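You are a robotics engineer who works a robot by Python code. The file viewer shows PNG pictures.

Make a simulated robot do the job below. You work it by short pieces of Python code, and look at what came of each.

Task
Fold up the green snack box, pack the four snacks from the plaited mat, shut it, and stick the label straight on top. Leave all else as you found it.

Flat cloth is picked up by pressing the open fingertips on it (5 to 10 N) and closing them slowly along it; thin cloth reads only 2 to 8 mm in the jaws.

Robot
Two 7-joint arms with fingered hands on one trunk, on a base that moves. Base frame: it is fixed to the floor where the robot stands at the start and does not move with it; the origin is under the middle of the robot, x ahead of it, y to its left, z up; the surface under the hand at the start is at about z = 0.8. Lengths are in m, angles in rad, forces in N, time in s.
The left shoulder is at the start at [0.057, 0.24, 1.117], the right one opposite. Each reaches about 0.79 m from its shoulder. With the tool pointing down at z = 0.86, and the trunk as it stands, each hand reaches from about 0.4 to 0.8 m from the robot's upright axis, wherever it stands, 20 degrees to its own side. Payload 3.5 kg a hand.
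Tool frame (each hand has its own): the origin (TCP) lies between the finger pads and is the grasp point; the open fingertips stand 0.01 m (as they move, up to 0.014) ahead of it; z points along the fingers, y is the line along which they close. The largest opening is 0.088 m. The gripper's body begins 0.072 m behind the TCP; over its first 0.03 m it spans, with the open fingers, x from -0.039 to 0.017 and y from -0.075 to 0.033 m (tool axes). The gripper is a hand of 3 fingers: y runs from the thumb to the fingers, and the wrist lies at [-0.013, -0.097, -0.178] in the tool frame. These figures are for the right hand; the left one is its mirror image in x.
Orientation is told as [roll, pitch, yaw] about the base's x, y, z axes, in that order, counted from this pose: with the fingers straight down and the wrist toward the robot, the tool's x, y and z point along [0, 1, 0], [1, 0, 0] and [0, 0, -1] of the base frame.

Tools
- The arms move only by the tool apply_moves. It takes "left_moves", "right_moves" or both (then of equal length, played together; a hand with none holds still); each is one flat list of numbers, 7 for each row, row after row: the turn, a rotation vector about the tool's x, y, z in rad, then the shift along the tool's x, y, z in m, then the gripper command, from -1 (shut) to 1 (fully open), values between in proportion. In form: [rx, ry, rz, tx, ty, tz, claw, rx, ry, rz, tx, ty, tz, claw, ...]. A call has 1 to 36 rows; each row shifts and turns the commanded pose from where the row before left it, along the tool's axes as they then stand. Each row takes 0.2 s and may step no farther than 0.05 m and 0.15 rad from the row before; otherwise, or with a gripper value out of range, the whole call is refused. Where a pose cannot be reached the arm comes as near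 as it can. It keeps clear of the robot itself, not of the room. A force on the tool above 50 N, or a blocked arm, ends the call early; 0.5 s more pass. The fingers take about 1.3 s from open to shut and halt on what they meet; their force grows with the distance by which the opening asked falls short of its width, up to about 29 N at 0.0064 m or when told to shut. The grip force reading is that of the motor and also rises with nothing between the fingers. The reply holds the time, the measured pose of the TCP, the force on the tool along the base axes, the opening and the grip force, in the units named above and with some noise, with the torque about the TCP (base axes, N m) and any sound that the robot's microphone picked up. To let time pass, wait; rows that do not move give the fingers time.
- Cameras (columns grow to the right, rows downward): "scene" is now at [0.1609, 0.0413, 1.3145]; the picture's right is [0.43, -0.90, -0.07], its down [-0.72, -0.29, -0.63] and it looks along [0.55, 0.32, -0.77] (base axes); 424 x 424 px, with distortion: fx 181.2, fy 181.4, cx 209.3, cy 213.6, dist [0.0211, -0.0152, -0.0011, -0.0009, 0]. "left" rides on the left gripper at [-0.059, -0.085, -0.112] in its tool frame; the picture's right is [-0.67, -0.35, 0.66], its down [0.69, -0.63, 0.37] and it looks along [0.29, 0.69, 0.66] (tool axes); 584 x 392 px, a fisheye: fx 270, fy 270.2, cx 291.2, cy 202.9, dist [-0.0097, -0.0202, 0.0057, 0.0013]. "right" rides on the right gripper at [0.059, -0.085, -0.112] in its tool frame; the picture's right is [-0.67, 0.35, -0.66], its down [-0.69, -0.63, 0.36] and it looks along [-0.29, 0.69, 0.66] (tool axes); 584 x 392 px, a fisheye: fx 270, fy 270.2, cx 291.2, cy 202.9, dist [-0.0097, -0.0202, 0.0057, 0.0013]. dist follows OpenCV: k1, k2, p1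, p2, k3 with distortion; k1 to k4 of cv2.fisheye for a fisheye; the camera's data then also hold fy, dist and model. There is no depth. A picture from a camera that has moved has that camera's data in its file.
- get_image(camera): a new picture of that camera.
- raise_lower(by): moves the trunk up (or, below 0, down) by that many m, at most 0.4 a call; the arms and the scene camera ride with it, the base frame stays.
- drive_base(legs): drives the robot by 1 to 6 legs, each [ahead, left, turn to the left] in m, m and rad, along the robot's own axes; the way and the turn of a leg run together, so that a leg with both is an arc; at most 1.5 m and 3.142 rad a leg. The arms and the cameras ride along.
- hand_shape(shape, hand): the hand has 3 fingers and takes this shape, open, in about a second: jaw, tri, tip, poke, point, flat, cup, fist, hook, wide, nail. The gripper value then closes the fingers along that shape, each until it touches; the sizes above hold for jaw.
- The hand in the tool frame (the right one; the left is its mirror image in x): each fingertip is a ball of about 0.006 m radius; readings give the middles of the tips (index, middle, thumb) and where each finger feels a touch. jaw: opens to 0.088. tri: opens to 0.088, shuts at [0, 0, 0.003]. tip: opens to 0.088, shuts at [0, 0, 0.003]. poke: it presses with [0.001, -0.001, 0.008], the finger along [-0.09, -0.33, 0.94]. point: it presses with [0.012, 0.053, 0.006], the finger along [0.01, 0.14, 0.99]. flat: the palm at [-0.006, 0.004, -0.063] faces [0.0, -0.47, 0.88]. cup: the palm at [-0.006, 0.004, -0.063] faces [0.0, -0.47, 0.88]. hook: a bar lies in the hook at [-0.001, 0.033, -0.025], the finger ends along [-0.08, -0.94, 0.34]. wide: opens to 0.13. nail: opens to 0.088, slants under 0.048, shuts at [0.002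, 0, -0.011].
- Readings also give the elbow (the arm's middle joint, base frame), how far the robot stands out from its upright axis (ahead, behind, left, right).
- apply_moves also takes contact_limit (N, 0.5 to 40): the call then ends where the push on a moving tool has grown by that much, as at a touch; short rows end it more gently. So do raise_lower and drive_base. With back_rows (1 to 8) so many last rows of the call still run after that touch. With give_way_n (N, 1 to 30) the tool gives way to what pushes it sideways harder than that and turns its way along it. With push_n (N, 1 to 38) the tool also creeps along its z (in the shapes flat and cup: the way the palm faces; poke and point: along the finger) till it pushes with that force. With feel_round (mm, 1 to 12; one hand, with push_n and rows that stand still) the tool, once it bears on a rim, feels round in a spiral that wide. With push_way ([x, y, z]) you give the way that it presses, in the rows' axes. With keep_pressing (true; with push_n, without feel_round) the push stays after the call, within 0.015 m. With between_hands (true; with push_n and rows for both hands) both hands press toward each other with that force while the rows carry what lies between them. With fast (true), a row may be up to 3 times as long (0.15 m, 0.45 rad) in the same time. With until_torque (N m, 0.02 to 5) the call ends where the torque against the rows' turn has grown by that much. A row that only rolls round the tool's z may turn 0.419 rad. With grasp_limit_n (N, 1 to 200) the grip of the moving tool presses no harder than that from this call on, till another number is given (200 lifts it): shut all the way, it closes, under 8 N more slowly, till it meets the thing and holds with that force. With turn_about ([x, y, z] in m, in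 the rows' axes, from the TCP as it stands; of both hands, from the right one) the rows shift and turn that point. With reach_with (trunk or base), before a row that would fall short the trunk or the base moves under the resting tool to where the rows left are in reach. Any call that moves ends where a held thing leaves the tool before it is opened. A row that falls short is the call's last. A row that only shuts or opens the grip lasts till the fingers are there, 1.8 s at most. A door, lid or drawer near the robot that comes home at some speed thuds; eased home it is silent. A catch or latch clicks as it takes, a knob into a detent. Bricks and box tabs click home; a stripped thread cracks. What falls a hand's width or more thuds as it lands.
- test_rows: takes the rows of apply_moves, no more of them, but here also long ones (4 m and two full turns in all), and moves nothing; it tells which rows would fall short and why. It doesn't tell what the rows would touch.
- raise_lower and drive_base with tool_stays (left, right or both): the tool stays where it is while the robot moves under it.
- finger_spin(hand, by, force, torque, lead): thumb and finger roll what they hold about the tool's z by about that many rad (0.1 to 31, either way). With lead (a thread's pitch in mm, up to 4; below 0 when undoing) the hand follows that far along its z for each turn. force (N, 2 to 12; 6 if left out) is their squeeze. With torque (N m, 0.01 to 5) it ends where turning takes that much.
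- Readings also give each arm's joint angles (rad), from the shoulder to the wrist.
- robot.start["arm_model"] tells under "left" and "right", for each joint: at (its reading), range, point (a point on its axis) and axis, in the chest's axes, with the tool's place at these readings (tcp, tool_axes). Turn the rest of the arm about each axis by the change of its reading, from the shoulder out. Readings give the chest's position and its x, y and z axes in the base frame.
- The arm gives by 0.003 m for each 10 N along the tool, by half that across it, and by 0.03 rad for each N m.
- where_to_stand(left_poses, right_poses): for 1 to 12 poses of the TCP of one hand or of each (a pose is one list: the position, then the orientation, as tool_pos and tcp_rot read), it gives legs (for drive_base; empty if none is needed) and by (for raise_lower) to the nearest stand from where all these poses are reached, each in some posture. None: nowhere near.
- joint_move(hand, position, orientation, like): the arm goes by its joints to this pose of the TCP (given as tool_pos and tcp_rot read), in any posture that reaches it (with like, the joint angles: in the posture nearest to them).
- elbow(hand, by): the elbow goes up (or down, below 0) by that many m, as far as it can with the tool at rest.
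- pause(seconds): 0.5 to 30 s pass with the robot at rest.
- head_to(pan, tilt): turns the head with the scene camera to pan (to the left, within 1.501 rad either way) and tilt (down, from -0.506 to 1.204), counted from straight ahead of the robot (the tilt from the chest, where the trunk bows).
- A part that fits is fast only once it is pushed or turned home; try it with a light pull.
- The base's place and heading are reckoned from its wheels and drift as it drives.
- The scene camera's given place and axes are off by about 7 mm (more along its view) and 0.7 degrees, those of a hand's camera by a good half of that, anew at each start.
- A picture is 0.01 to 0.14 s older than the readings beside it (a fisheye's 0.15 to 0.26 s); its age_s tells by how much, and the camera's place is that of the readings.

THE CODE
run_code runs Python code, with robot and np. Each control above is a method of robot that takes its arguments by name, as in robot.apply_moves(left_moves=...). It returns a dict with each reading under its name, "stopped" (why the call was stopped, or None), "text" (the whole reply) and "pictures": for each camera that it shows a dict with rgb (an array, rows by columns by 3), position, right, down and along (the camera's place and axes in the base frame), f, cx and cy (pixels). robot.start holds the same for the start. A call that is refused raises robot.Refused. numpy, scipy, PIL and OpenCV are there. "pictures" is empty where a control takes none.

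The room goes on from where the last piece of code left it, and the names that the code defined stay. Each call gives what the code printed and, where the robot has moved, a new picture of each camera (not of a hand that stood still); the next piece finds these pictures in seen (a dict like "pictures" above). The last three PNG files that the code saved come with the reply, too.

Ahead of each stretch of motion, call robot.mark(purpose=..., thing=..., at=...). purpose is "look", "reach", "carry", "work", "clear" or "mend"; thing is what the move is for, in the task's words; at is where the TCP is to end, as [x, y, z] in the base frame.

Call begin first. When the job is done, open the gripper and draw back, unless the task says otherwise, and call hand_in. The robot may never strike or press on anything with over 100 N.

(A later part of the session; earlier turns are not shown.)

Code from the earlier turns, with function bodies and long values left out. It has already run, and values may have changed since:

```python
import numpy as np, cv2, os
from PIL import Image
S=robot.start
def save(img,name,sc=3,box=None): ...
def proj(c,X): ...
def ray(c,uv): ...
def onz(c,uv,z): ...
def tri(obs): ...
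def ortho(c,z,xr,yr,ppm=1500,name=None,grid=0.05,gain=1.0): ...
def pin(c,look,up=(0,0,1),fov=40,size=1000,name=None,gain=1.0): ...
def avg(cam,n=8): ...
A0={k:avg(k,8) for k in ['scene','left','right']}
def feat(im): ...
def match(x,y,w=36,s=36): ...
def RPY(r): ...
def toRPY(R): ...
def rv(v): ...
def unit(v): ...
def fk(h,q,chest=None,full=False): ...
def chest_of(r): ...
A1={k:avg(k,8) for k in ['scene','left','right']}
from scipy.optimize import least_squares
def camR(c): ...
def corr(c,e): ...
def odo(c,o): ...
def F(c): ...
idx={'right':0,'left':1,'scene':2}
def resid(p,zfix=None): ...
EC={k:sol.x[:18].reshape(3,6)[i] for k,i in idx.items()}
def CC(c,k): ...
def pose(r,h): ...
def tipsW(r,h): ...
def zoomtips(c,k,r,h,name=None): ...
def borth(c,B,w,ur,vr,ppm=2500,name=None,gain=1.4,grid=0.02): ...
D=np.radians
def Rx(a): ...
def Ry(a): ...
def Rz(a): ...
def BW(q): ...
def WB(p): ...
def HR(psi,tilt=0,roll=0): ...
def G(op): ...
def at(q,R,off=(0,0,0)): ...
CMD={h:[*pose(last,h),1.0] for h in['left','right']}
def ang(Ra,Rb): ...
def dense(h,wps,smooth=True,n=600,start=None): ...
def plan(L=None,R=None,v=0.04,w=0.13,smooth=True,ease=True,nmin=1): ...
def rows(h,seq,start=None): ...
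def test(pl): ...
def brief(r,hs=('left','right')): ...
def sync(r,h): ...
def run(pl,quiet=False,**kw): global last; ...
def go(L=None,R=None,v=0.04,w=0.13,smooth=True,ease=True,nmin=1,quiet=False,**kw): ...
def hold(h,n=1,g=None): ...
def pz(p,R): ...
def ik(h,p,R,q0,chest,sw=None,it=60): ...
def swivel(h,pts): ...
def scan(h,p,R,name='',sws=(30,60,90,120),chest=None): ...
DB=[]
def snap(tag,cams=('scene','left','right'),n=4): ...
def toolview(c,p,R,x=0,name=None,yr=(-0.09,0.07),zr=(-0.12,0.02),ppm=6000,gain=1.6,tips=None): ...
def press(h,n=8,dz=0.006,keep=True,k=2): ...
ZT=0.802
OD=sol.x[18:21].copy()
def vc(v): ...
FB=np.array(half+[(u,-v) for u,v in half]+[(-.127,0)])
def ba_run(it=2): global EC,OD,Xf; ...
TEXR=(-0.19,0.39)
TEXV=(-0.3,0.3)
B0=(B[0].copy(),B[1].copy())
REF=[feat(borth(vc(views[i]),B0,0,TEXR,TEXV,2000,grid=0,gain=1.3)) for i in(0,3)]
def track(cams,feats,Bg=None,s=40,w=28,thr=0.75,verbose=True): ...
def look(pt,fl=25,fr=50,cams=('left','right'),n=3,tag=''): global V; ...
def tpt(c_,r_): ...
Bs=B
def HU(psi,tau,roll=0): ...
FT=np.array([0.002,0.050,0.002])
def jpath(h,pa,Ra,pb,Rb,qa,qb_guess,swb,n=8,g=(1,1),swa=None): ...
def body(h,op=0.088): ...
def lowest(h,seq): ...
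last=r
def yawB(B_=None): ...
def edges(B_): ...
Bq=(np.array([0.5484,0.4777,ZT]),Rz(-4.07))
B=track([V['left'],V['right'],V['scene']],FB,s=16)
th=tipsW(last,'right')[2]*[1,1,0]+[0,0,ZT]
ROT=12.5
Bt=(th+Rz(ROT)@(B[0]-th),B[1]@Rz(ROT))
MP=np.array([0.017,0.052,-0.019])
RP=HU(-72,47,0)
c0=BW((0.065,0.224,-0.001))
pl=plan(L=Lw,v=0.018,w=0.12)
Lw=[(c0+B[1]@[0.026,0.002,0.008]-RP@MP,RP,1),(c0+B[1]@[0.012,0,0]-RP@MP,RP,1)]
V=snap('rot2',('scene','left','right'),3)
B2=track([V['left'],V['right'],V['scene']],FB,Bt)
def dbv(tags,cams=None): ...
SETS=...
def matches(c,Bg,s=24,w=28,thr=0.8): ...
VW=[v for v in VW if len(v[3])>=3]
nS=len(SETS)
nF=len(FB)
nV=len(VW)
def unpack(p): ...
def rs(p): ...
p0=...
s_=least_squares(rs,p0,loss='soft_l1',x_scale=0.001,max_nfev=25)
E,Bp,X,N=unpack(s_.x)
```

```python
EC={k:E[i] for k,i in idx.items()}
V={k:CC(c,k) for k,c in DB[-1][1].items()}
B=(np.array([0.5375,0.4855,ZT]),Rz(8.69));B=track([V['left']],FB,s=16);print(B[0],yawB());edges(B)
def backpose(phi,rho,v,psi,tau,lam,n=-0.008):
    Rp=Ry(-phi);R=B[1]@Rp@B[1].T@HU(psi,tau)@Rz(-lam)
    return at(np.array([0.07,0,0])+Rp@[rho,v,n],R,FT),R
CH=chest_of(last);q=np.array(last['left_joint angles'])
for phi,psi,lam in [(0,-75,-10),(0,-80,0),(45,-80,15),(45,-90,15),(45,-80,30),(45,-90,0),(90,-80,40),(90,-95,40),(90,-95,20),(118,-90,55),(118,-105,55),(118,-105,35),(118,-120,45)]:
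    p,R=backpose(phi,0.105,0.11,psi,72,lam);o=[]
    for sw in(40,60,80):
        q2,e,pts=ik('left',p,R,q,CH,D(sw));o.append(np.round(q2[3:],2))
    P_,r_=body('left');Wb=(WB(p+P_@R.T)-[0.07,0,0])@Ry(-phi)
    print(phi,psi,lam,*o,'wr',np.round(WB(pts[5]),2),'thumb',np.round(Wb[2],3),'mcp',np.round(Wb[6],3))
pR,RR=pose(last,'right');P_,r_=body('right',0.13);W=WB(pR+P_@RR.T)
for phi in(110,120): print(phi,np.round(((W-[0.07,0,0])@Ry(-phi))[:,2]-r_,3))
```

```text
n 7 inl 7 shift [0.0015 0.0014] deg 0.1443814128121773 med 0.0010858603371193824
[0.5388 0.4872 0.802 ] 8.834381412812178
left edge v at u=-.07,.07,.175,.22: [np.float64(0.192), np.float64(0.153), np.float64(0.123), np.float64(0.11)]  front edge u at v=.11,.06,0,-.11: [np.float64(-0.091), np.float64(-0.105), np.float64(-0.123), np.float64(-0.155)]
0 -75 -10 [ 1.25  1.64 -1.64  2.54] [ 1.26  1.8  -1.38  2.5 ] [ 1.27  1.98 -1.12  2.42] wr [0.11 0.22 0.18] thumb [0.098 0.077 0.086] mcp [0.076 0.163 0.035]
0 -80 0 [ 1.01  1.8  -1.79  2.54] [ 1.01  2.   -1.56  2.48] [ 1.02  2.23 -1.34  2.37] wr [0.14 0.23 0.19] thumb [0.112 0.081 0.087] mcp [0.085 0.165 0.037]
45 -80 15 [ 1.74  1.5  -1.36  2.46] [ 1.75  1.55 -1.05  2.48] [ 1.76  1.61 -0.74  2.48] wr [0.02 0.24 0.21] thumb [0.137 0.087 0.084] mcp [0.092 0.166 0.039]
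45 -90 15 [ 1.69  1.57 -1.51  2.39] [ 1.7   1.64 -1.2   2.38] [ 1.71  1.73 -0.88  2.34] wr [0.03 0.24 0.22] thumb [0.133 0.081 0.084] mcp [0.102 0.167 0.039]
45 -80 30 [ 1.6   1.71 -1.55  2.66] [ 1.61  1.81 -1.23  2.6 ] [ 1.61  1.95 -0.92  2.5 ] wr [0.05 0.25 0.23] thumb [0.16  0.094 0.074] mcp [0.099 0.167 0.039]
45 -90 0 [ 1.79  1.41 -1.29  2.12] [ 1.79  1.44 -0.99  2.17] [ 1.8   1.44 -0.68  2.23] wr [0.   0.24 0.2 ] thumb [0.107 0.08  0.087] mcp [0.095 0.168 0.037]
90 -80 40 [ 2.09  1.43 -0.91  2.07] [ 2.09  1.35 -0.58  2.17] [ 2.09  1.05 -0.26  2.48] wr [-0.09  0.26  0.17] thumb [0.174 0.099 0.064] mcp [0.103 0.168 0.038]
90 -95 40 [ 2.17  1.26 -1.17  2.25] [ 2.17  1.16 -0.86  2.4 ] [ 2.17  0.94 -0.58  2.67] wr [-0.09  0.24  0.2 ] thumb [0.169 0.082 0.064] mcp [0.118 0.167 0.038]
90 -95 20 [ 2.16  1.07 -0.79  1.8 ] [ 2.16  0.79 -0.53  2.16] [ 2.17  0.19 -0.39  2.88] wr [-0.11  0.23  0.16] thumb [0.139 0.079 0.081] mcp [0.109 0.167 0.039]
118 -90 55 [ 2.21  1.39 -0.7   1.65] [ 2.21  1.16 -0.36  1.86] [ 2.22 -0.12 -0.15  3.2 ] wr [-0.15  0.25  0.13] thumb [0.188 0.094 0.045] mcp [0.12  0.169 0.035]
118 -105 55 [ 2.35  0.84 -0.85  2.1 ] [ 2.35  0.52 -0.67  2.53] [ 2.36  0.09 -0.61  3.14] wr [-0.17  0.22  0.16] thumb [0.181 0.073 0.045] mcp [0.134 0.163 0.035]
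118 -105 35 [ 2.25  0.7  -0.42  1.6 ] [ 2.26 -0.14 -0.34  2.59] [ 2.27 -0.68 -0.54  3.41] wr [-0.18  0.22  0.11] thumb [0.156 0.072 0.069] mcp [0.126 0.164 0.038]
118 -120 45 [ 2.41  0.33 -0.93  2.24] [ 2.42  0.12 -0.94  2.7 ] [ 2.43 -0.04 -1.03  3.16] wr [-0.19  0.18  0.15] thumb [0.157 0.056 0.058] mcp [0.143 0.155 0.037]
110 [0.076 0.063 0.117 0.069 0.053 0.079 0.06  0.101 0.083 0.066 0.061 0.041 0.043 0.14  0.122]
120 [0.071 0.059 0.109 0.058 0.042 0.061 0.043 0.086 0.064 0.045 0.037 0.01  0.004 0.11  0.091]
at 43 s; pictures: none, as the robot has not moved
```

```python
RU=HU(-78,72,0)
Lw=[(at((0.13,0.205,-0.015),HU(-80,60),FT),HU(-80,60),1),(at((0.178,0.182,-0.016),RU,FT),RU,1),(at((0.191,0.137,-0.016),RU,FT),RU,1)]
robot.mark(purpose="reach",thing="green snack box: back wall",at=[float(x) for x in Lw[-1][0]])
pl=plan(L=Lw,v=0.025);r=run(pl)
Lw=[(*backpose(ph,rho,v,psi,72,lam),1) for ph,rho,v,psi,lam in [(0,0.121,0.137,-78,0),(7,0.12,0.133,-78,0),(14,0.115,0.122,-79,2),(22,0.108,0.111,-80,5),(32,0.105,0.106,-82,9),(45,0.105,0.105,-85,15)]]
robot.mark(purpose="work",thing="green snack box: fold the back wall up",at=[float(x) for x in Lw[-1][0]])
r=go(L=Lw,v=0.016,w=0.1)
```

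```text
t 45.7 stopped: None {}
  left tcpB [0.1973 0.1223 0.033 ] err [ 1.7 -1.6  0.8] 0.004 F [ 1.5 -0.2 -0.3] open 0.0881 0.1 elbow [0.3624, 0.7599, 0.9956]
    tipsB [[0.2002, 0.137, -0.0156], [0.1864, 0.133, -0.0152], [0.2007, 0.1061, 0.0808]] q [0.995, 0.763, -0.431, 0.887, 1.96, -1.607, 2.412]
   > right_still pressing with: 7
   > right_touch: [[0.0049, 0.07, -0.0075], [-0.0064, 0.0748, -0.0052], [0.0016, -0.0709, -0.0075]]
   > left joints allow a turn about the tool's z of: [2.443, -0.349]
t 48.3 stopped: None {}
  left tcpB [0.129  0.094  0.1147] err [0.3 0.6 2.3] 0.004 F [ 2.9  2.7 -1.7] open 0.0846 0.0 elbow [0.2672, 0.8247, 0.9551]
    tipsB [[0.1527, 0.1027, 0.0821], [0.1432, 0.1016, 0.0684], [0.1066, 0.0791, 0.1576]] q [0.581, 0.922, -0.239, 1.747, 1.571, -1.18, 2.457]
   > left_touch: [[-0.0044, 0.0381, 0.0062], -, -]
   > right_still pressing with: 7
   > right_touch: [[0.006, 0.0703, -0.008], [-0.0065, 0.0743, -0.0062], [0.0023, -0.0705, -0.0081]]
   > left joints allow a turn about the tool's z of: [1.047, -1.222]
at 48 s; pictures: scene, left
```

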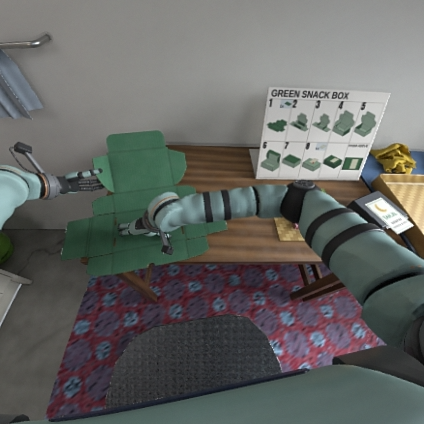

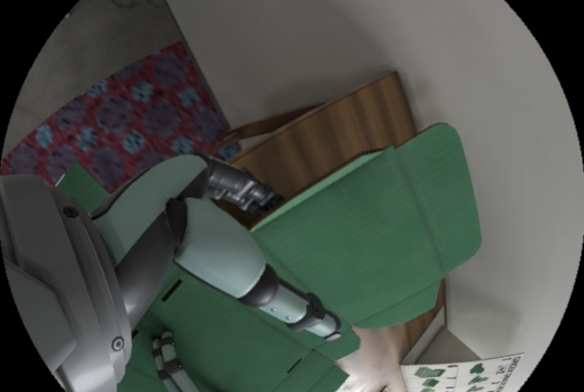

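```python
ANG=dict(front=0,back=45,lid=0,tuck=0,dL=50,dR=0,eFL=0,eFR=0,eBL=0,eBR=0,sL=0,rL=0,iL=0,sR=0,rR=0,iR=0)
def hinge(T,pt,axis,a):
    R,t=T;Rh=rv(np.array(axis,float)*D(a));pt=np.array(pt,float)
    return (R@Rh,t+R@(pt-Rh@pt))
def frames(A):
    I=(np.eye(3),np.zeros(3));T={'base':I}
    T['front']=hinge(I,(-.07,0,0),(0,1,0),A['front']);T['back']=hinge(I,(.07,0,0),(0,-1,0),A['back'])
    T['lid']=hinge(T['back'],(.135,0,0),(0,-1,0),A['lid']);T['tuck']=hinge(T['lid'],(.2705,0,0),(0,-1,0),A['tuck'])
    for s,n in((1,'L'),(-1,'R')):
        T['d'+n]=hinge(T['lid'],(0,.098*s,0),(s,0,0),A['d'+n])
        T['eF'+n]=hinge(T['front'],(0,.1065*s,0),(s,0,0),A['eF'+n]);T['eB'+n]=hinge(T['back'],(0,.1065*s,0),(s,0,0),A['eB'+n])
        T['s'+n]=hinge(I,(0,.11*s,0),(s,0,0),A['s'+n]);T['r'+n]=hinge(T['s'+n],(0,.175*s,0),(s,0,0),A['r'+n]);T['i'+n]=hinge(T['r'+n],(0,.182*s,0),(s,0,0),A['i'+n])
    return T
POLY={'base':[(-.07,-.11),(.07,-.11),(.07,.11),(-.07,.11)],'front':[(-.07,-.1065),(-.135,-.1065),(-.135,-.012),(-.125,0),(-.135,.012),(-.135,.1065),(-.07,.1065)],
 'back':[(.07,-.1065),(.135,-.1065),(.135,.1065),(.07,.1065)],'lid':[(.135,-.098),(.2705,-.098),(.2705,.098),(.135,.098)],
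 'tuck':[(.2705,-.093),(.313,-.093),(.325,-.088),(.33,-.076),(.33,.076),(.325,.088),(.313,.093),(.2705,.093)]}
for s,n in((1,'L'),(-1,'R')):
    m=lambda L:[(u,v*s) for u,v in L]
    POLY['d'+n]=m([(.137,.098),(.141,.114),(.149,.126),(.162,.136),(.193,.154),(.246,.154),(.265,.098)])
    e=[(.0735,.1065),(.0735,.168),(.077,.1715),(.118,.1715),(.1305,.147),(.133,.1065)]
    POLY['eB'+n]=m(e);POLY['eF'+n]=m([(-u,v) for u,v in e])
    POLY['s'+n]=m([(-.071,.11),(-.071,.175),(.071,.175),(.071,.11)]);POLY['r'+n]=m([(-.067,.175),(-.067,.182),(.067,.182),(.067,.175)])
    POLY['i'+n]=m([(-.067,.182),(-.064,.2455),(-.048,.2455),(-.048,.2485),(-.025,.2485),(-.025,.2455),(.025,.2455),(.025,.2485),(.048,.2485),(.048,.2455),(.064,.2455),(.067,.182)])
def mpt(name,uv,A=None,B_=None,n=0,T=None):
    B_=B_ or B;R,t=(T or frames(A or ANG))[name];uv=np.asarray(uv,float)
    q=np.concatenate([uv,np.full(uv.shape[:-1]+(1,),n)],-1)
    return (q@R.T+t)@B_[1].T+B_[0]
COL=[(255,0,0),(255,255,0),(0,255,255),(255,0,255),(255,128,0),(0,128,255)]
def overlay(c,name=None,A=None,B_=None,only=None,im=None):
    im=(c['rgb'] if im is None else im).copy();T=frames(A or ANG)
    for i,(k,Pl) in enumerate(POLY.items()):
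        if only and k not in only: continue
        Pl=np.array(Pl+[Pl[0]]);d_=np.concatenate([np.linspace(a,b,8) for a,b in zip(Pl[:-1],Pl[1:])])
        W=mpt(k,d_,B_=B_,T=T);ok=(W-c['position'])@c['along']>0.02
        uv=proj(c,W)
        for a,b,o1,o2 in zip(uv[:-1],uv[1:],ok[:-1],ok[1:]):
            if o1 and o2 and np.abs([a,b]).max()<5000: cv2.line(im,tuple(int(x*8) for x in a),tuple(int(x*8) for x in b),COL[i%6],1,cv2.LINE_AA,3)
    if name: Image.fromarray(im).save(name)
    return im
PV={}
def views_(pt,fov=None,cams=None,ov=True,size=1000,gain=1.5,only=None):
    fov=dict(dict(scene=50,left=85,right=85),**(fov or {}))
    for k in (cams or V):
        PV[k]=pin(V[k],pt,fov=fov[k],size=size,gain=gain,up=(0,0,1) if k!='scene' else (1,0,1))
        if ov: overlay(PV[k],'v_'+k+'.png',only=only)
        else: Image.fromarray(PV[k]['rgb']).save('v_'+k+'.png')
def fit(obs,keys,pose_=False,prior=30):
    global B
    a0=np.array([ANG[k] for k in keys],float);B_0=B
    def mk(p):
        A=dict(ANG);A.update(dict(zip(keys,p[:len(keys)])))
        return A,((B_0[0]+np.r_[p[-3:-1]/1000,0],B_0[1]@Rz(p[-1])) if pose_ else B_0)
    def rs(p):
        A,B_=mk(p);T=frames(A);o=[]
        for k,nm,uv,px in obs:
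            c=PV[k];W=mpt(nm,uv,B_=B_,T=T);o+=list((proj(c,W)-px)/c['f']*np.linalg.norm(W-c['position'])*1000)
        return np.r_[o,(p[:len(keys)]-a0)/prior]
    s_=least_squares(rs,np.r_[a0,[0,0,0] if pose_ else []],loss='soft_l1',f_scale=2)
    A,B=mk(s_.x);ANG.update(A);print({k:round(ANG[k],1) for k in keys},B[0],round(yawB(),2),'res mm',np.round(np.linalg.norm(s_.fun[:2*len(obs)].reshape(-1,2),axis=1),1))
V=snap('b45',n=3)
views_(BW((0.12,0.04,0.06)))
```

```text
at 49 s; pictures: v_scene.png, v_left.png, v_right.png
```

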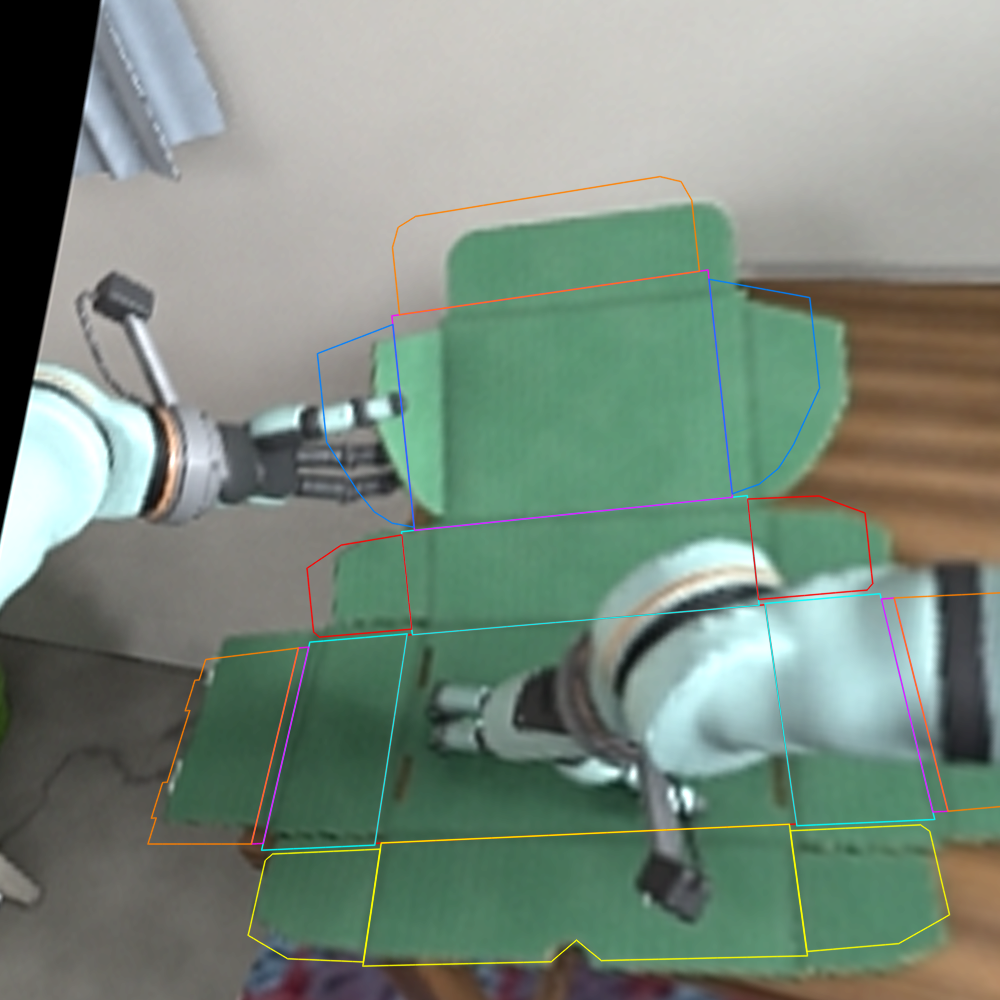

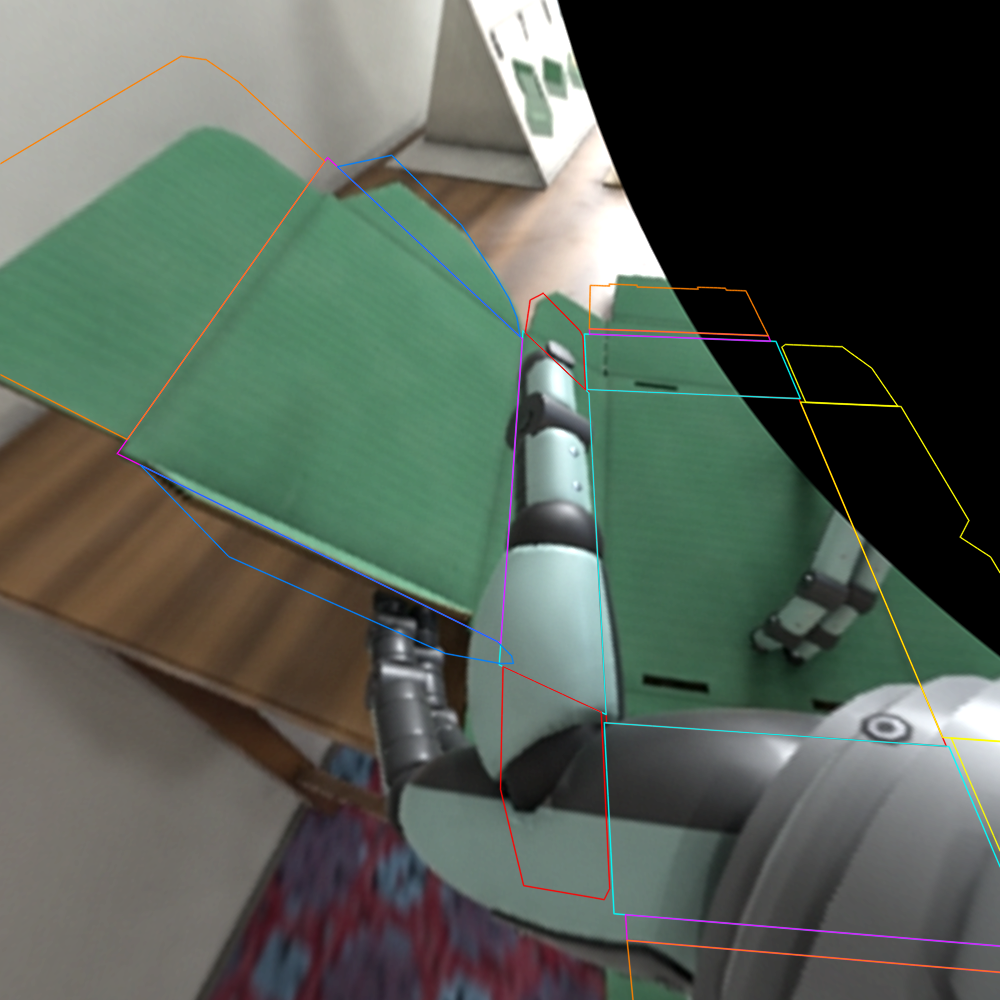

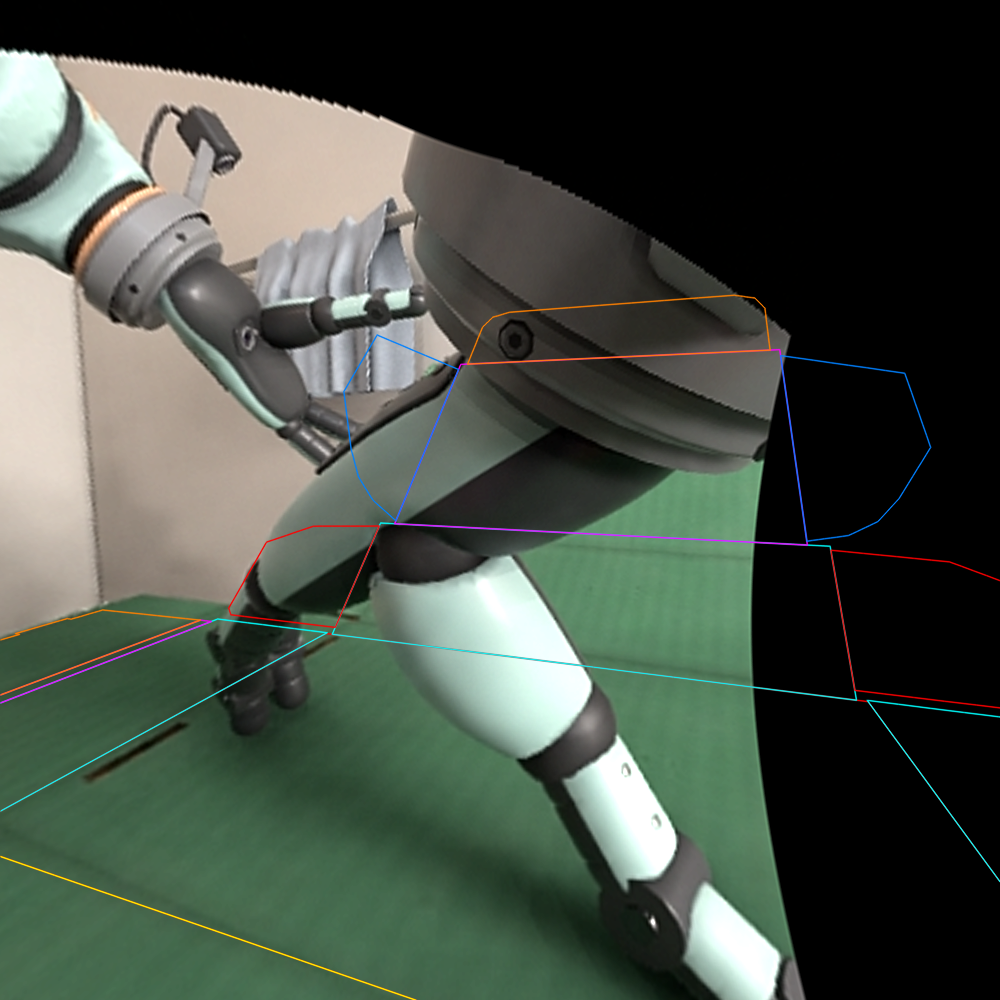

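```python
obs=[('scene','lid',(.2705,.098),(440,322)),('scene','lid',(.2705,-.098),(747,293)),('scene','lid',(.135,.098),(441,515)),('scene','base',(.0365,.103),(425,668)),('scene','base',(-.0365,.103),(403,778)),('scene','base',(-.0365,-.103),(781,785)),
('scene','dL',(.246,.154),(378,341)),('scene','dR',(.246,-.154),(843,325)),('scene','tuck',(.325,.088),(458,240)),('scene','tuck',(.325,-.088),(722,210)),('scene','iL',(.064,.2455),(226,636)),('scene','eBL',(.118,.1715),(338,558)),
('left','base',(.0365,.103),(675,684)),('left','base',(.0365,-.103),(656,385)),('left','lid',(.2705,-.098),(322,192)),('left','dR',(.246,-.154),(400,183)),('left','eBR',(.118,-.1715),(556,292)),('left','tuck',(.325,-.088),(205,128)),
('right','base',(-.0365,.103),(135,752)),('right','base',(.0365,.103),(320,648))]
fit(obs,['back','lid','tuck','dL','dR'],True)
views_(BW((0.12,0.04,0.06)),cams=['scene','left'])
def inpanel(nm,W):
    R,t=frames(ANG)[nm];return (WB(W)-t)@R
print(inpanel('lid',tipsW(last,'left')),inpanel('dL',tipsW(last,'left')),last['left_fingertips']);print(WB(tipsW(last,'right')));edges(B)
```

```text
{'back': np.float64(33.3), 'lid': np.float64(2.9), 'tuck': np.float64(-1.0), 'dL': np.float64(62.5), 'dR': np.float64(1.0)} [0.5366 0.4811 0.802 ] 4.62 res mm [ 1.6  1.9  6.3  1.8  0.8  1.3  1.8  3.7  1.7  2.9  2.4  2.3  3.8  4.5  5.5  2.   0.9 10.   2.   6.2]
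[[0.181  0.1195 0.0238]
 [0.1653 0.1177 0.0183]
 [0.1899 0.0926 0.1109]] [[ 0.181   0.129  -0.0081]
 [ 0.1653  0.1234 -0.009 ]
 [ 0.1899  0.1938  0.056 ]] [[-0.0051, 0.0408, 0.0037], [0.0101, 0.0478, 0.0043], [-0.0002, -0.0506, 0.001]]
[[-0.0189  0.0797  0.0079]
 [-0.0058  0.0761  0.0092]
 [-0.0536 -0.058   0.007 ]]
left edge v at u=-.07,.07,.175,.22: [np.float64(0.19), np.float64(0.161), np.float64(0.14), np.float64(0.131)]  front edge u at v=.11,.06,0,-.11: [np.float64(-0.096), np.float64(-0.106), np.float64(-0.119), np.float64(-0.142)]
at 49 s; pictures: v_scene.png, v_left.png
```

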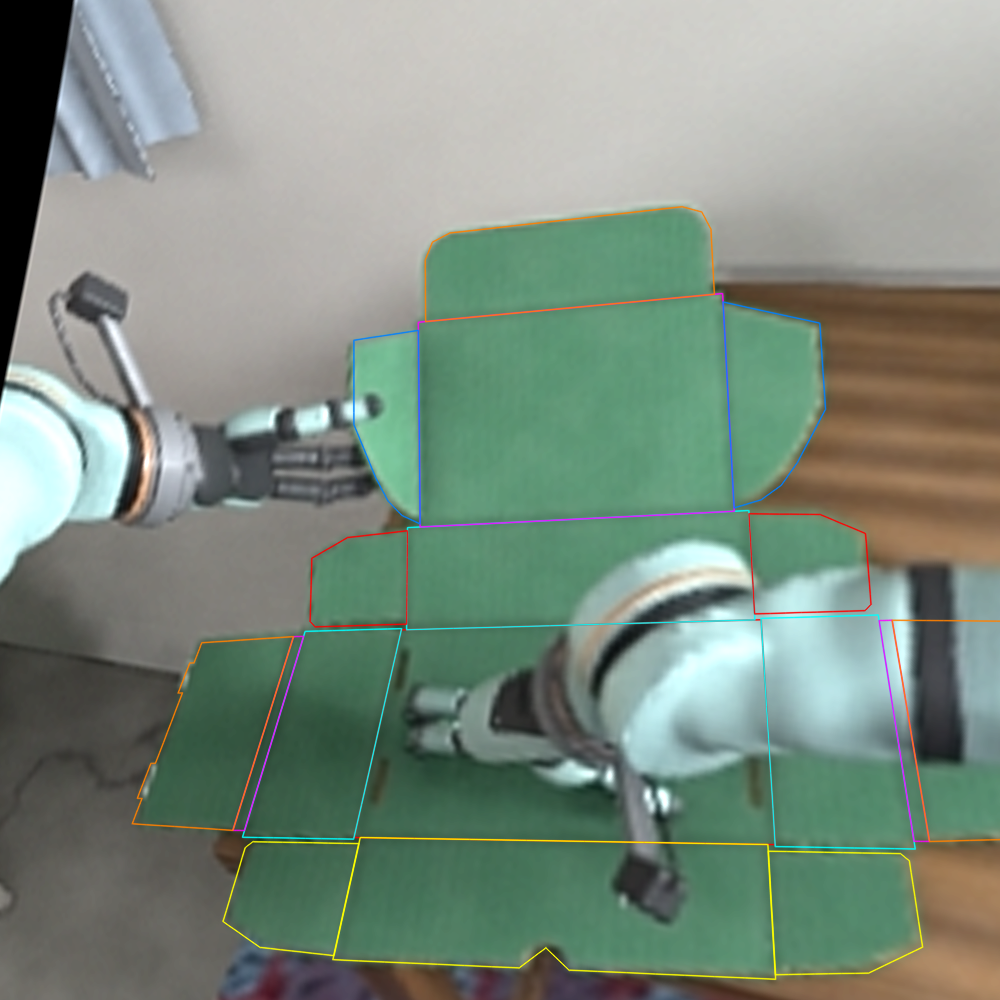

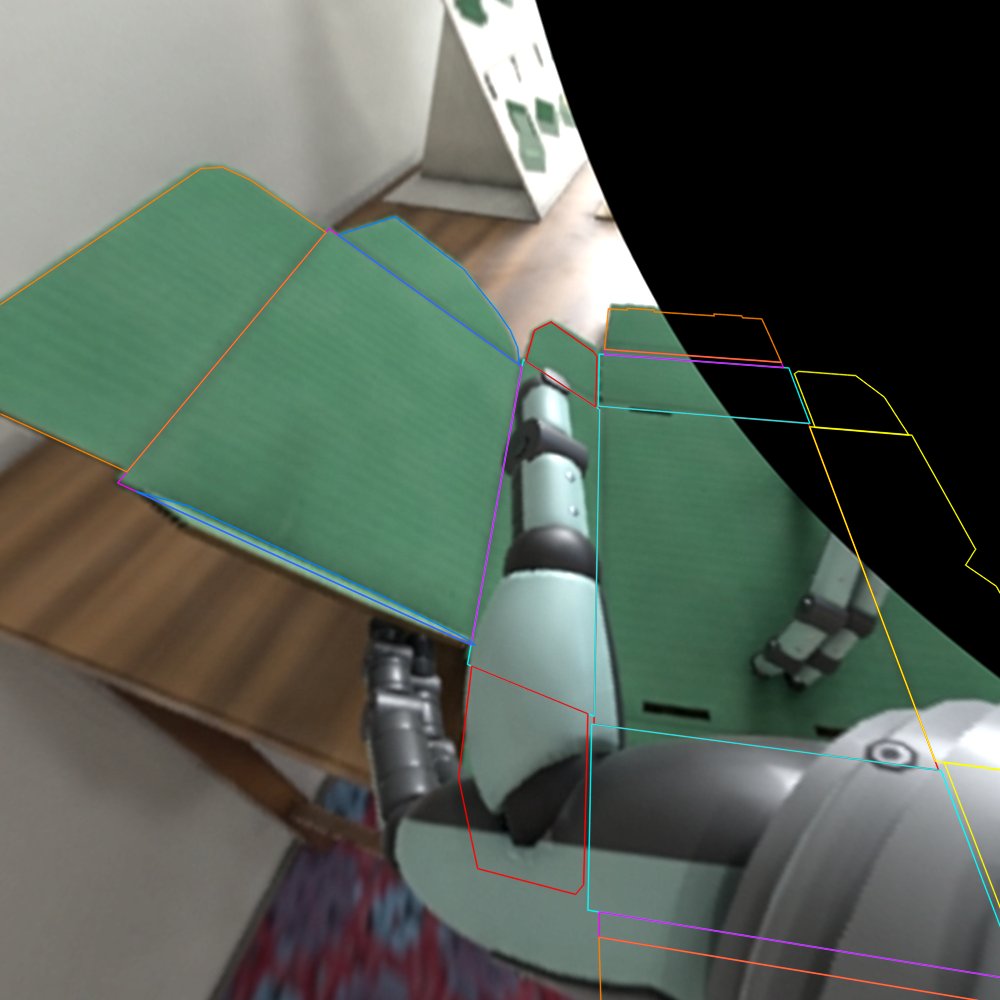

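```python
IT=np.array(last['left_fingertips'][0]);pL0,RL0,_=CMD['left'];i0=WB(pL0+RL0@IT)
def arcL(dphi,lam,dv=0.003):
    Rp=Ry(-dphi);R=B[1]@Rp@B[1].T@RL0@Rz(-lam);q=np.array([0.07,0,0])+Rp@(i0-[0.07,0,0])+[0,dv,0]
    return (at(q,R,IT),R,1)
Lw=[arcL(d_,d_*0.6,min(0.003,d_*0.0003)) for d_ in np.linspace(5,55,8)]
pl=plan(L=Lw,v=0.02,w=0.1);test(plan(L=Lw+[arcL(70,43),arcL(85,53)],v=0.02,w=0.1))
robot.mark(purpose="work",thing="green snack box: fold the back wall up",at=[float(x) for x in Lw[-1][0]])
r=run(pl)
ANG['back']=88
V=snap('b90',n=3)
views_(BW((0.05,0.04,0.08)))
```

```text
every row is in reach
left fingertips at the last pose, as now bent (base frame): [[0.524, 0.601, 0.886], [0.526, 0.598, 0.87], [0.443, 0.596, 0.926]]
t 50.5 stopped: None {}
  left tcpB [0.0147 0.1176 0.1309] err [ 0.7 -0.3  0.3] 0.007 F [ 0.8 -0.4  0. ] open 0.0877 0.2 elbow [0.1208, 0.8108, 0.8976]
    tipsB [[0.0557, 0.1246, 0.1036], [0.0479, 0.1192, 0.0928], [-0.0229, 0.1097, 0.1638]] q [0.035, 0.754, 0.04, 2.112, 1.511, -0.698, 1.915]
   > right_still pressing with: 7
   > right_touch: [[0.0062, 0.0718, -0.0077], [-0.0062, 0.0746, -0.0052], [0.0016, -0.0714, -0.008]]
   > left joints allow a turn about the tool's z of: [0.524, -1.571]
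at 51 s; pictures: scene, left, v_scene.png, v_left.png, v_right.png
```

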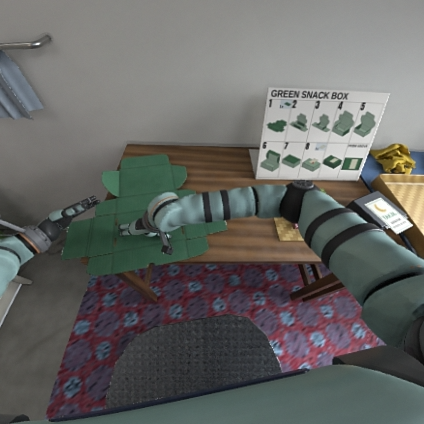

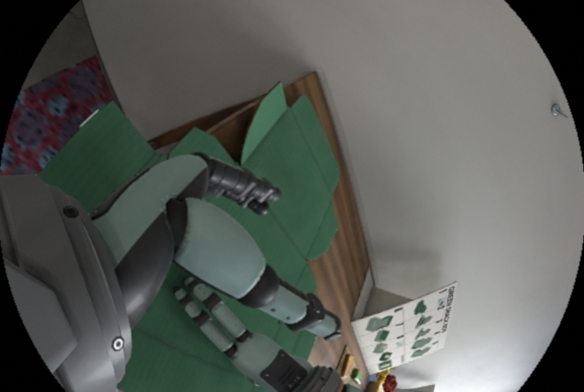

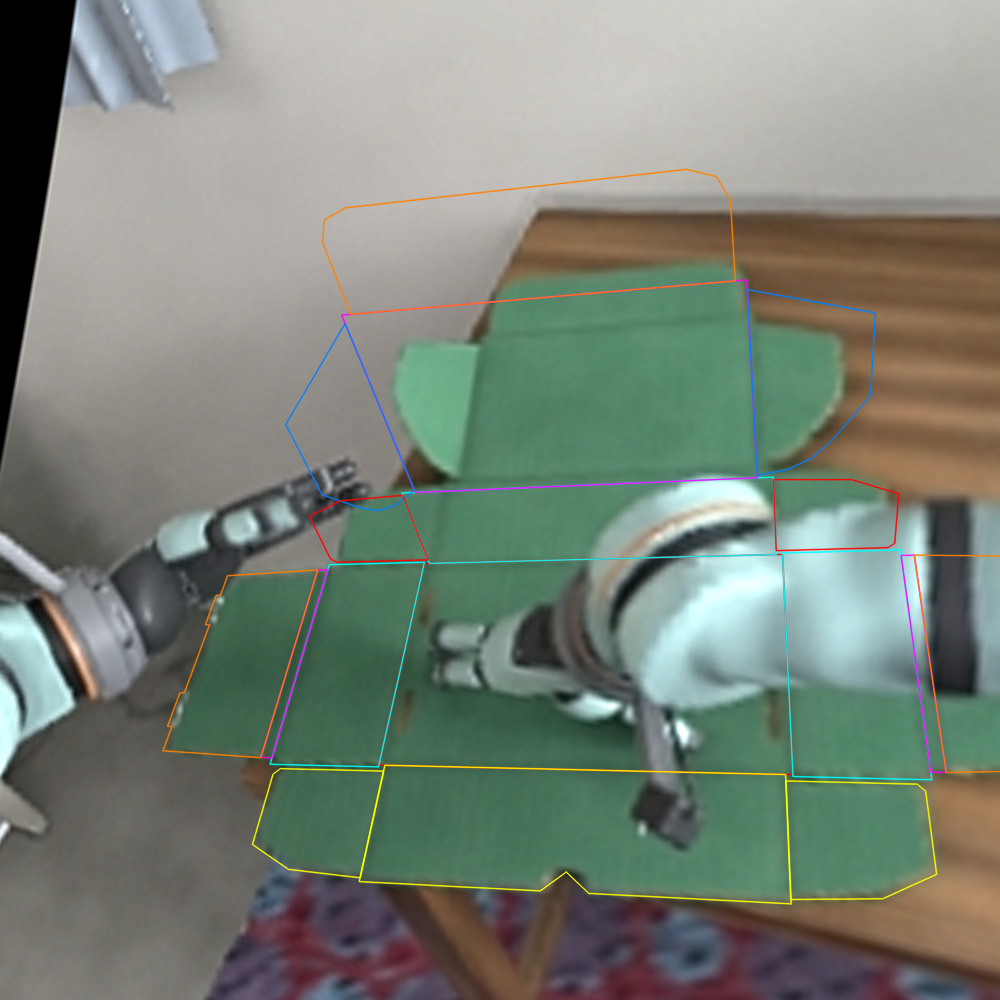

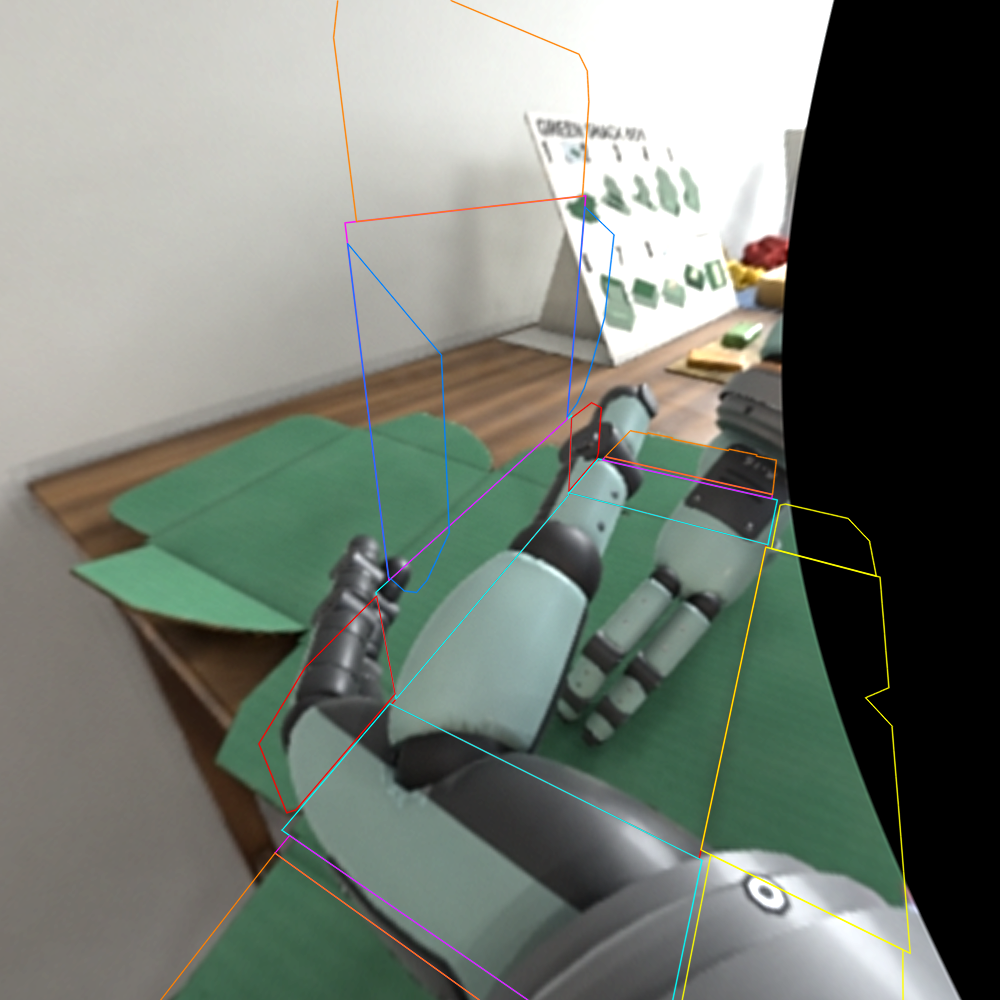

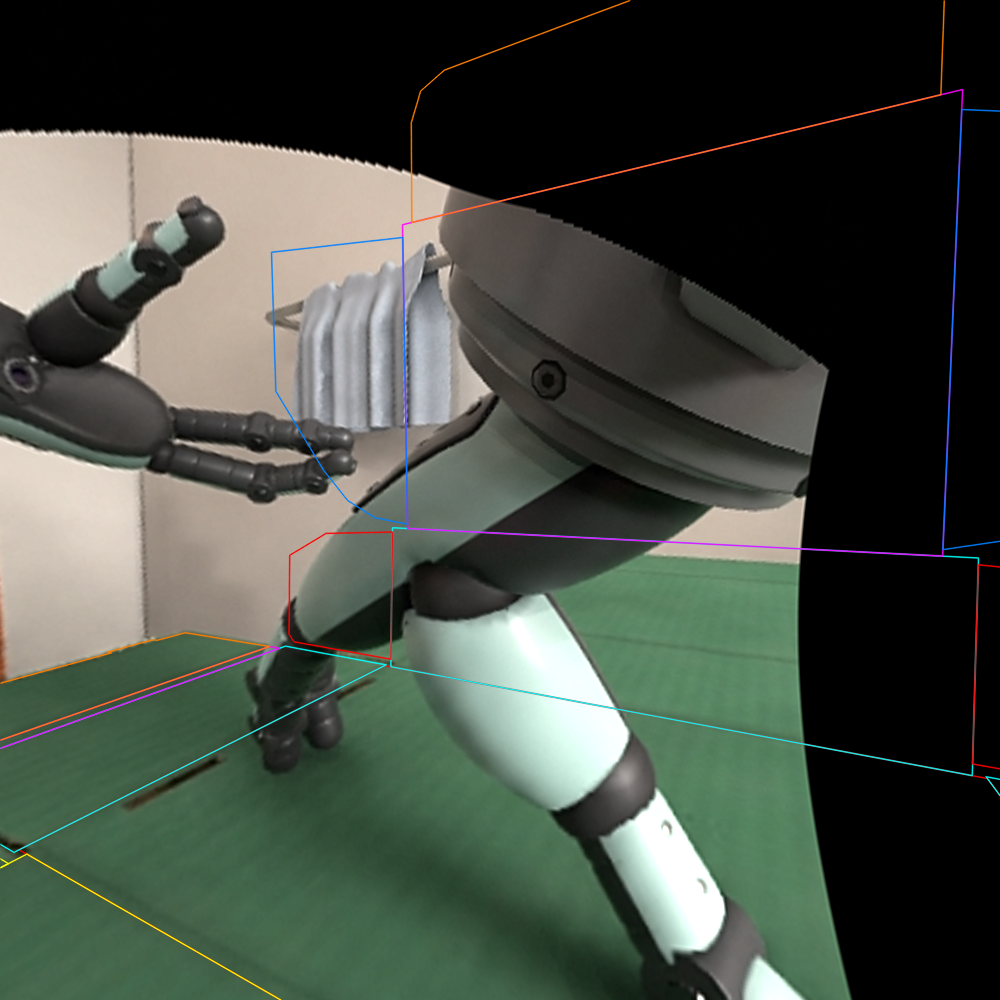

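```python
ANG.update(back=5,lid=0,dL=45,dR=0,tuck=0)
obs=[('scene','lid',(.2705,.098),(480,342)),('scene','lid',(.135,.098),(459,480)),('scene','base',(-.0365,.103),(404,708)),('scene','base',(-.0365,-.103),(773,718)),
('scene','dL',(.246,.154),(403,347)),('scene','dR',(.246,-.154),(838,337)),('scene','tuck',(.325,.088),(507,282)),('scene','tuck',(.325,-.088),(733,265)),('scene','iL',(.064,.2455),(227,575)),
('left','dL',(.246,.154),(75,570)),('left','dL',(.265,.098),(152,546)),('left','dL',(.137,.098),(304,629)),('left','dR',(.246,-.154),(425,413)),('left','dR',(.265,-.098),(360,430)),('left','tuck',(.325,.088),(110,507)),('left','tuck',(.325,-.088),(300,416)),('left','eBL',(.118,.1715),(217,760)),('left','eBL',(.1305,.147),(247,695)),
('right','base',(-.0365,.103),(174,783))]
fit(obs,['back','lid','tuck','dL','dR'],True);edges(B)
views_(BW((0.18,0.06,0.0)),fov=dict(left=60),cams=['left'])
pin(V['left'],BW((0.2,0.11,0.0)),fov=35,size=1100,name='a.png',gain=1.8);
for u in(.135,.17,.2,.25,.27): print(u,WB(mpt('lid',(u,.098))))
```

```text
{'back': np.float64(5.2), 'lid': np.float64(-1.4), 'tuck': np.float64(1.7), 'dL': np.float64(26.9), 'dR': np.float64(0.2)} [0.5353 0.4795 0.802 ] 4.6 res mm [4.2 1.4 3.1 3.1 4.  3.6 2.9 5.2 1.7 4.7 0.5 1.9 6.5 3.4 1.4 4.4 3.5 5.9 2.1]
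left edge v at u=-.07,.07,.175,.22: [np.float64(0.192), np.float64(0.163), np.float64(0.142), np.float64(0.132)]  front edge u at v=.11,.06,0,-.11: [np.float64(-0.095), np.float64(-0.105), np.float64(-0.118), np.float64(-0.141)]
0.135 [0.1347 0.098  0.0059]
0.17 [0.1697 0.098  0.0082]
0.2 [0.1996 0.098  0.0102]
0.25 [0.2495 0.098  0.0135]
0.27 [0.2694 0.098  0.0149]
at 51 s; pictures: v_left.png, a.png
```

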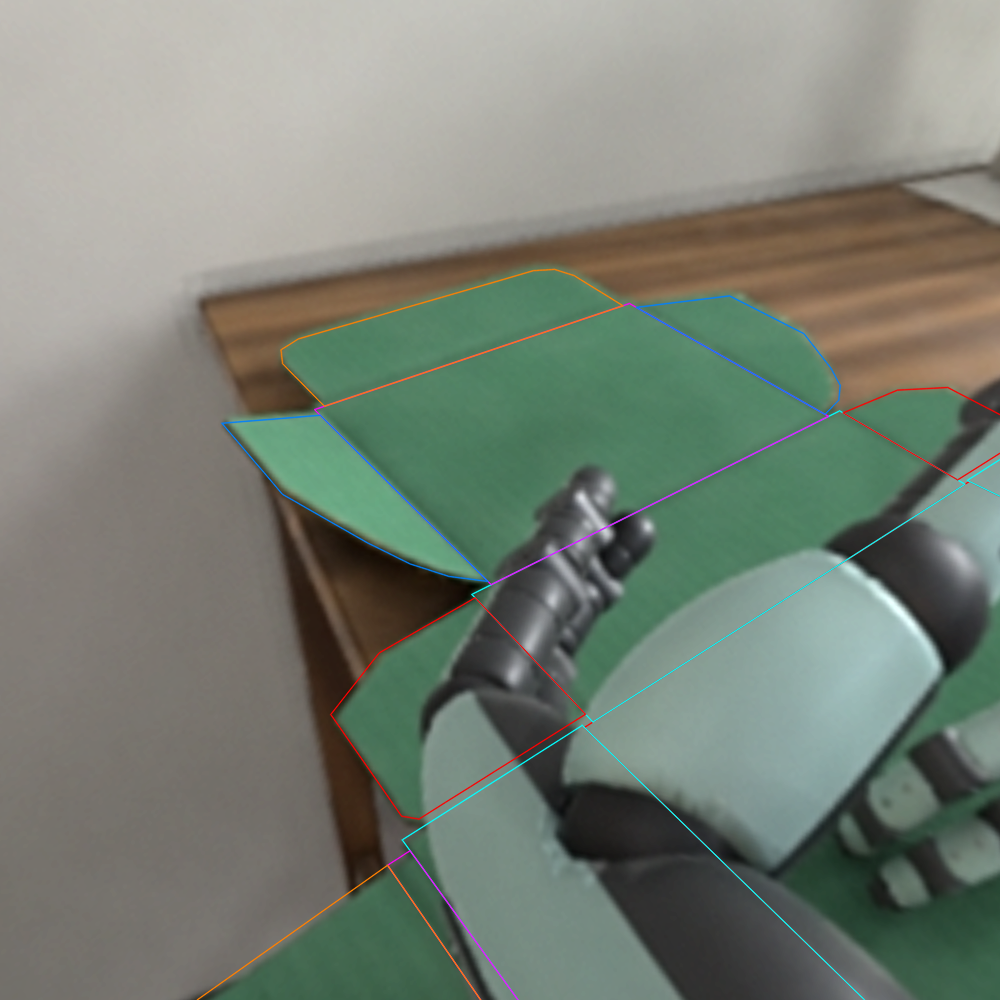

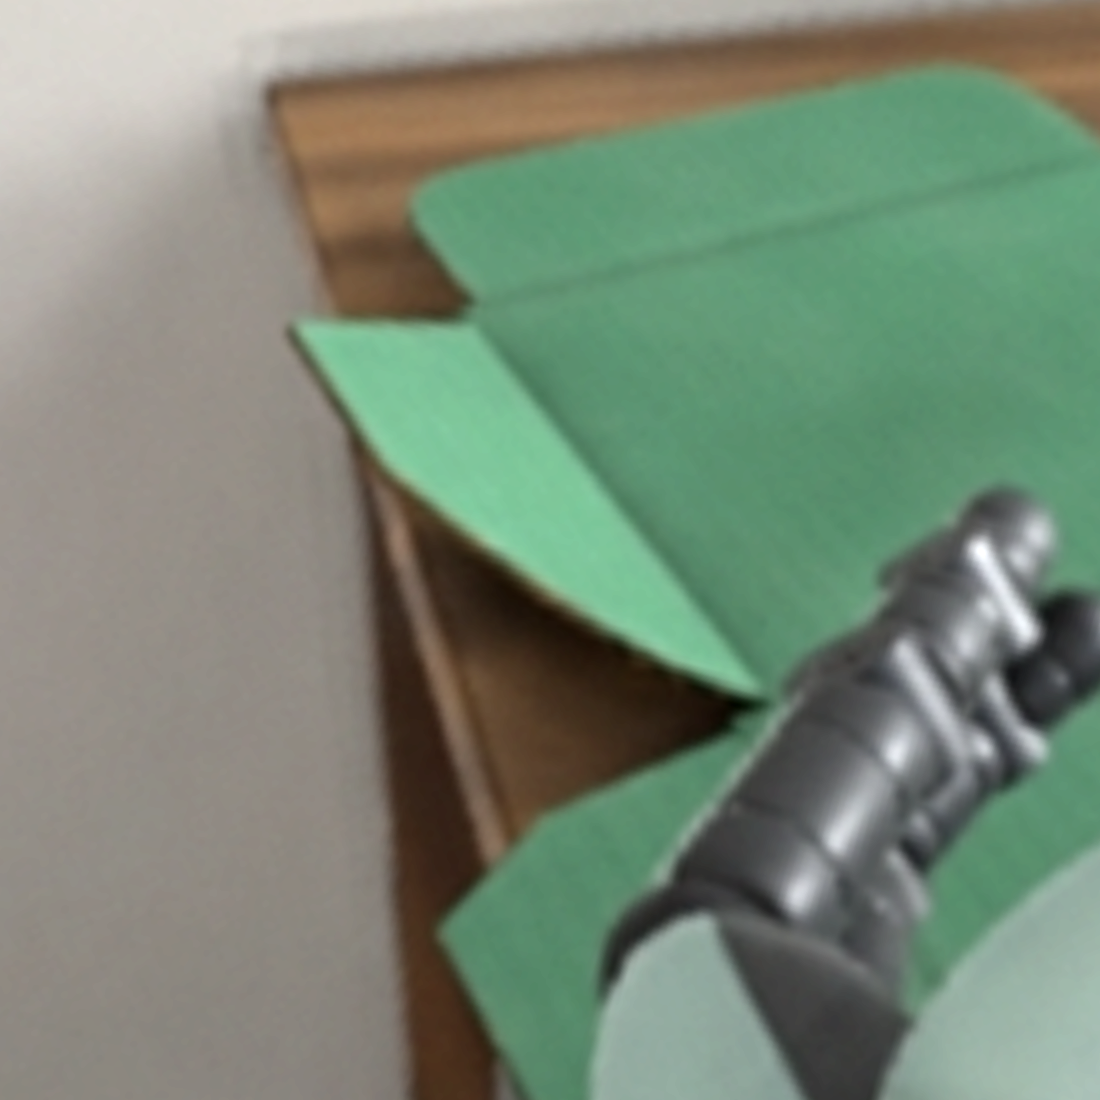

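```python
p,R=pose(last,'left');print((V['right']['position']-p)@R)
toolview(V['right'],p,R,0.008,'a.png',yr=(-0.13,0.08),zr=(-0.2,0.02),ppm=5000,tips=last['left_fingertips'],gain=1.3)
d=[d for d in DB if d[0]=='dragged'][1];p,R=pose(d[2],'left');c=CC(d[1]['right'],'right');print((c['position']-p)@R)
toolview(c,p,R,0.008,'b.png',yr=(-0.13,0.08),zr=(-0.2,0.02),ppm=5000,tips=d[2]['left_fingertips'],gain=1.3)
c=CC(d[1]['scene'],'scene');print((c['position']-p)@R)
d=DB[0];p,R=pose(S,'left');c=CC(A0['scene'],'scene');print((c['position']-p)@R)
toolview(c,p,R,0.0,'c.png',yr=(-0.16,0.08),zr=(-0.25,0.02),ppm=4000,tips=S['left_fingertips'],gain=1.3);
```

```text
[ 0.1739 -0.1088  0.0968]
[ 0.3409 -0.1001  0.0818]
[ 0.4572 -0.5322 -0.0523]
[-0.3969 -0.2373 -0.3457]
at 51 s; pictures: a.png, b.png, c.png
```

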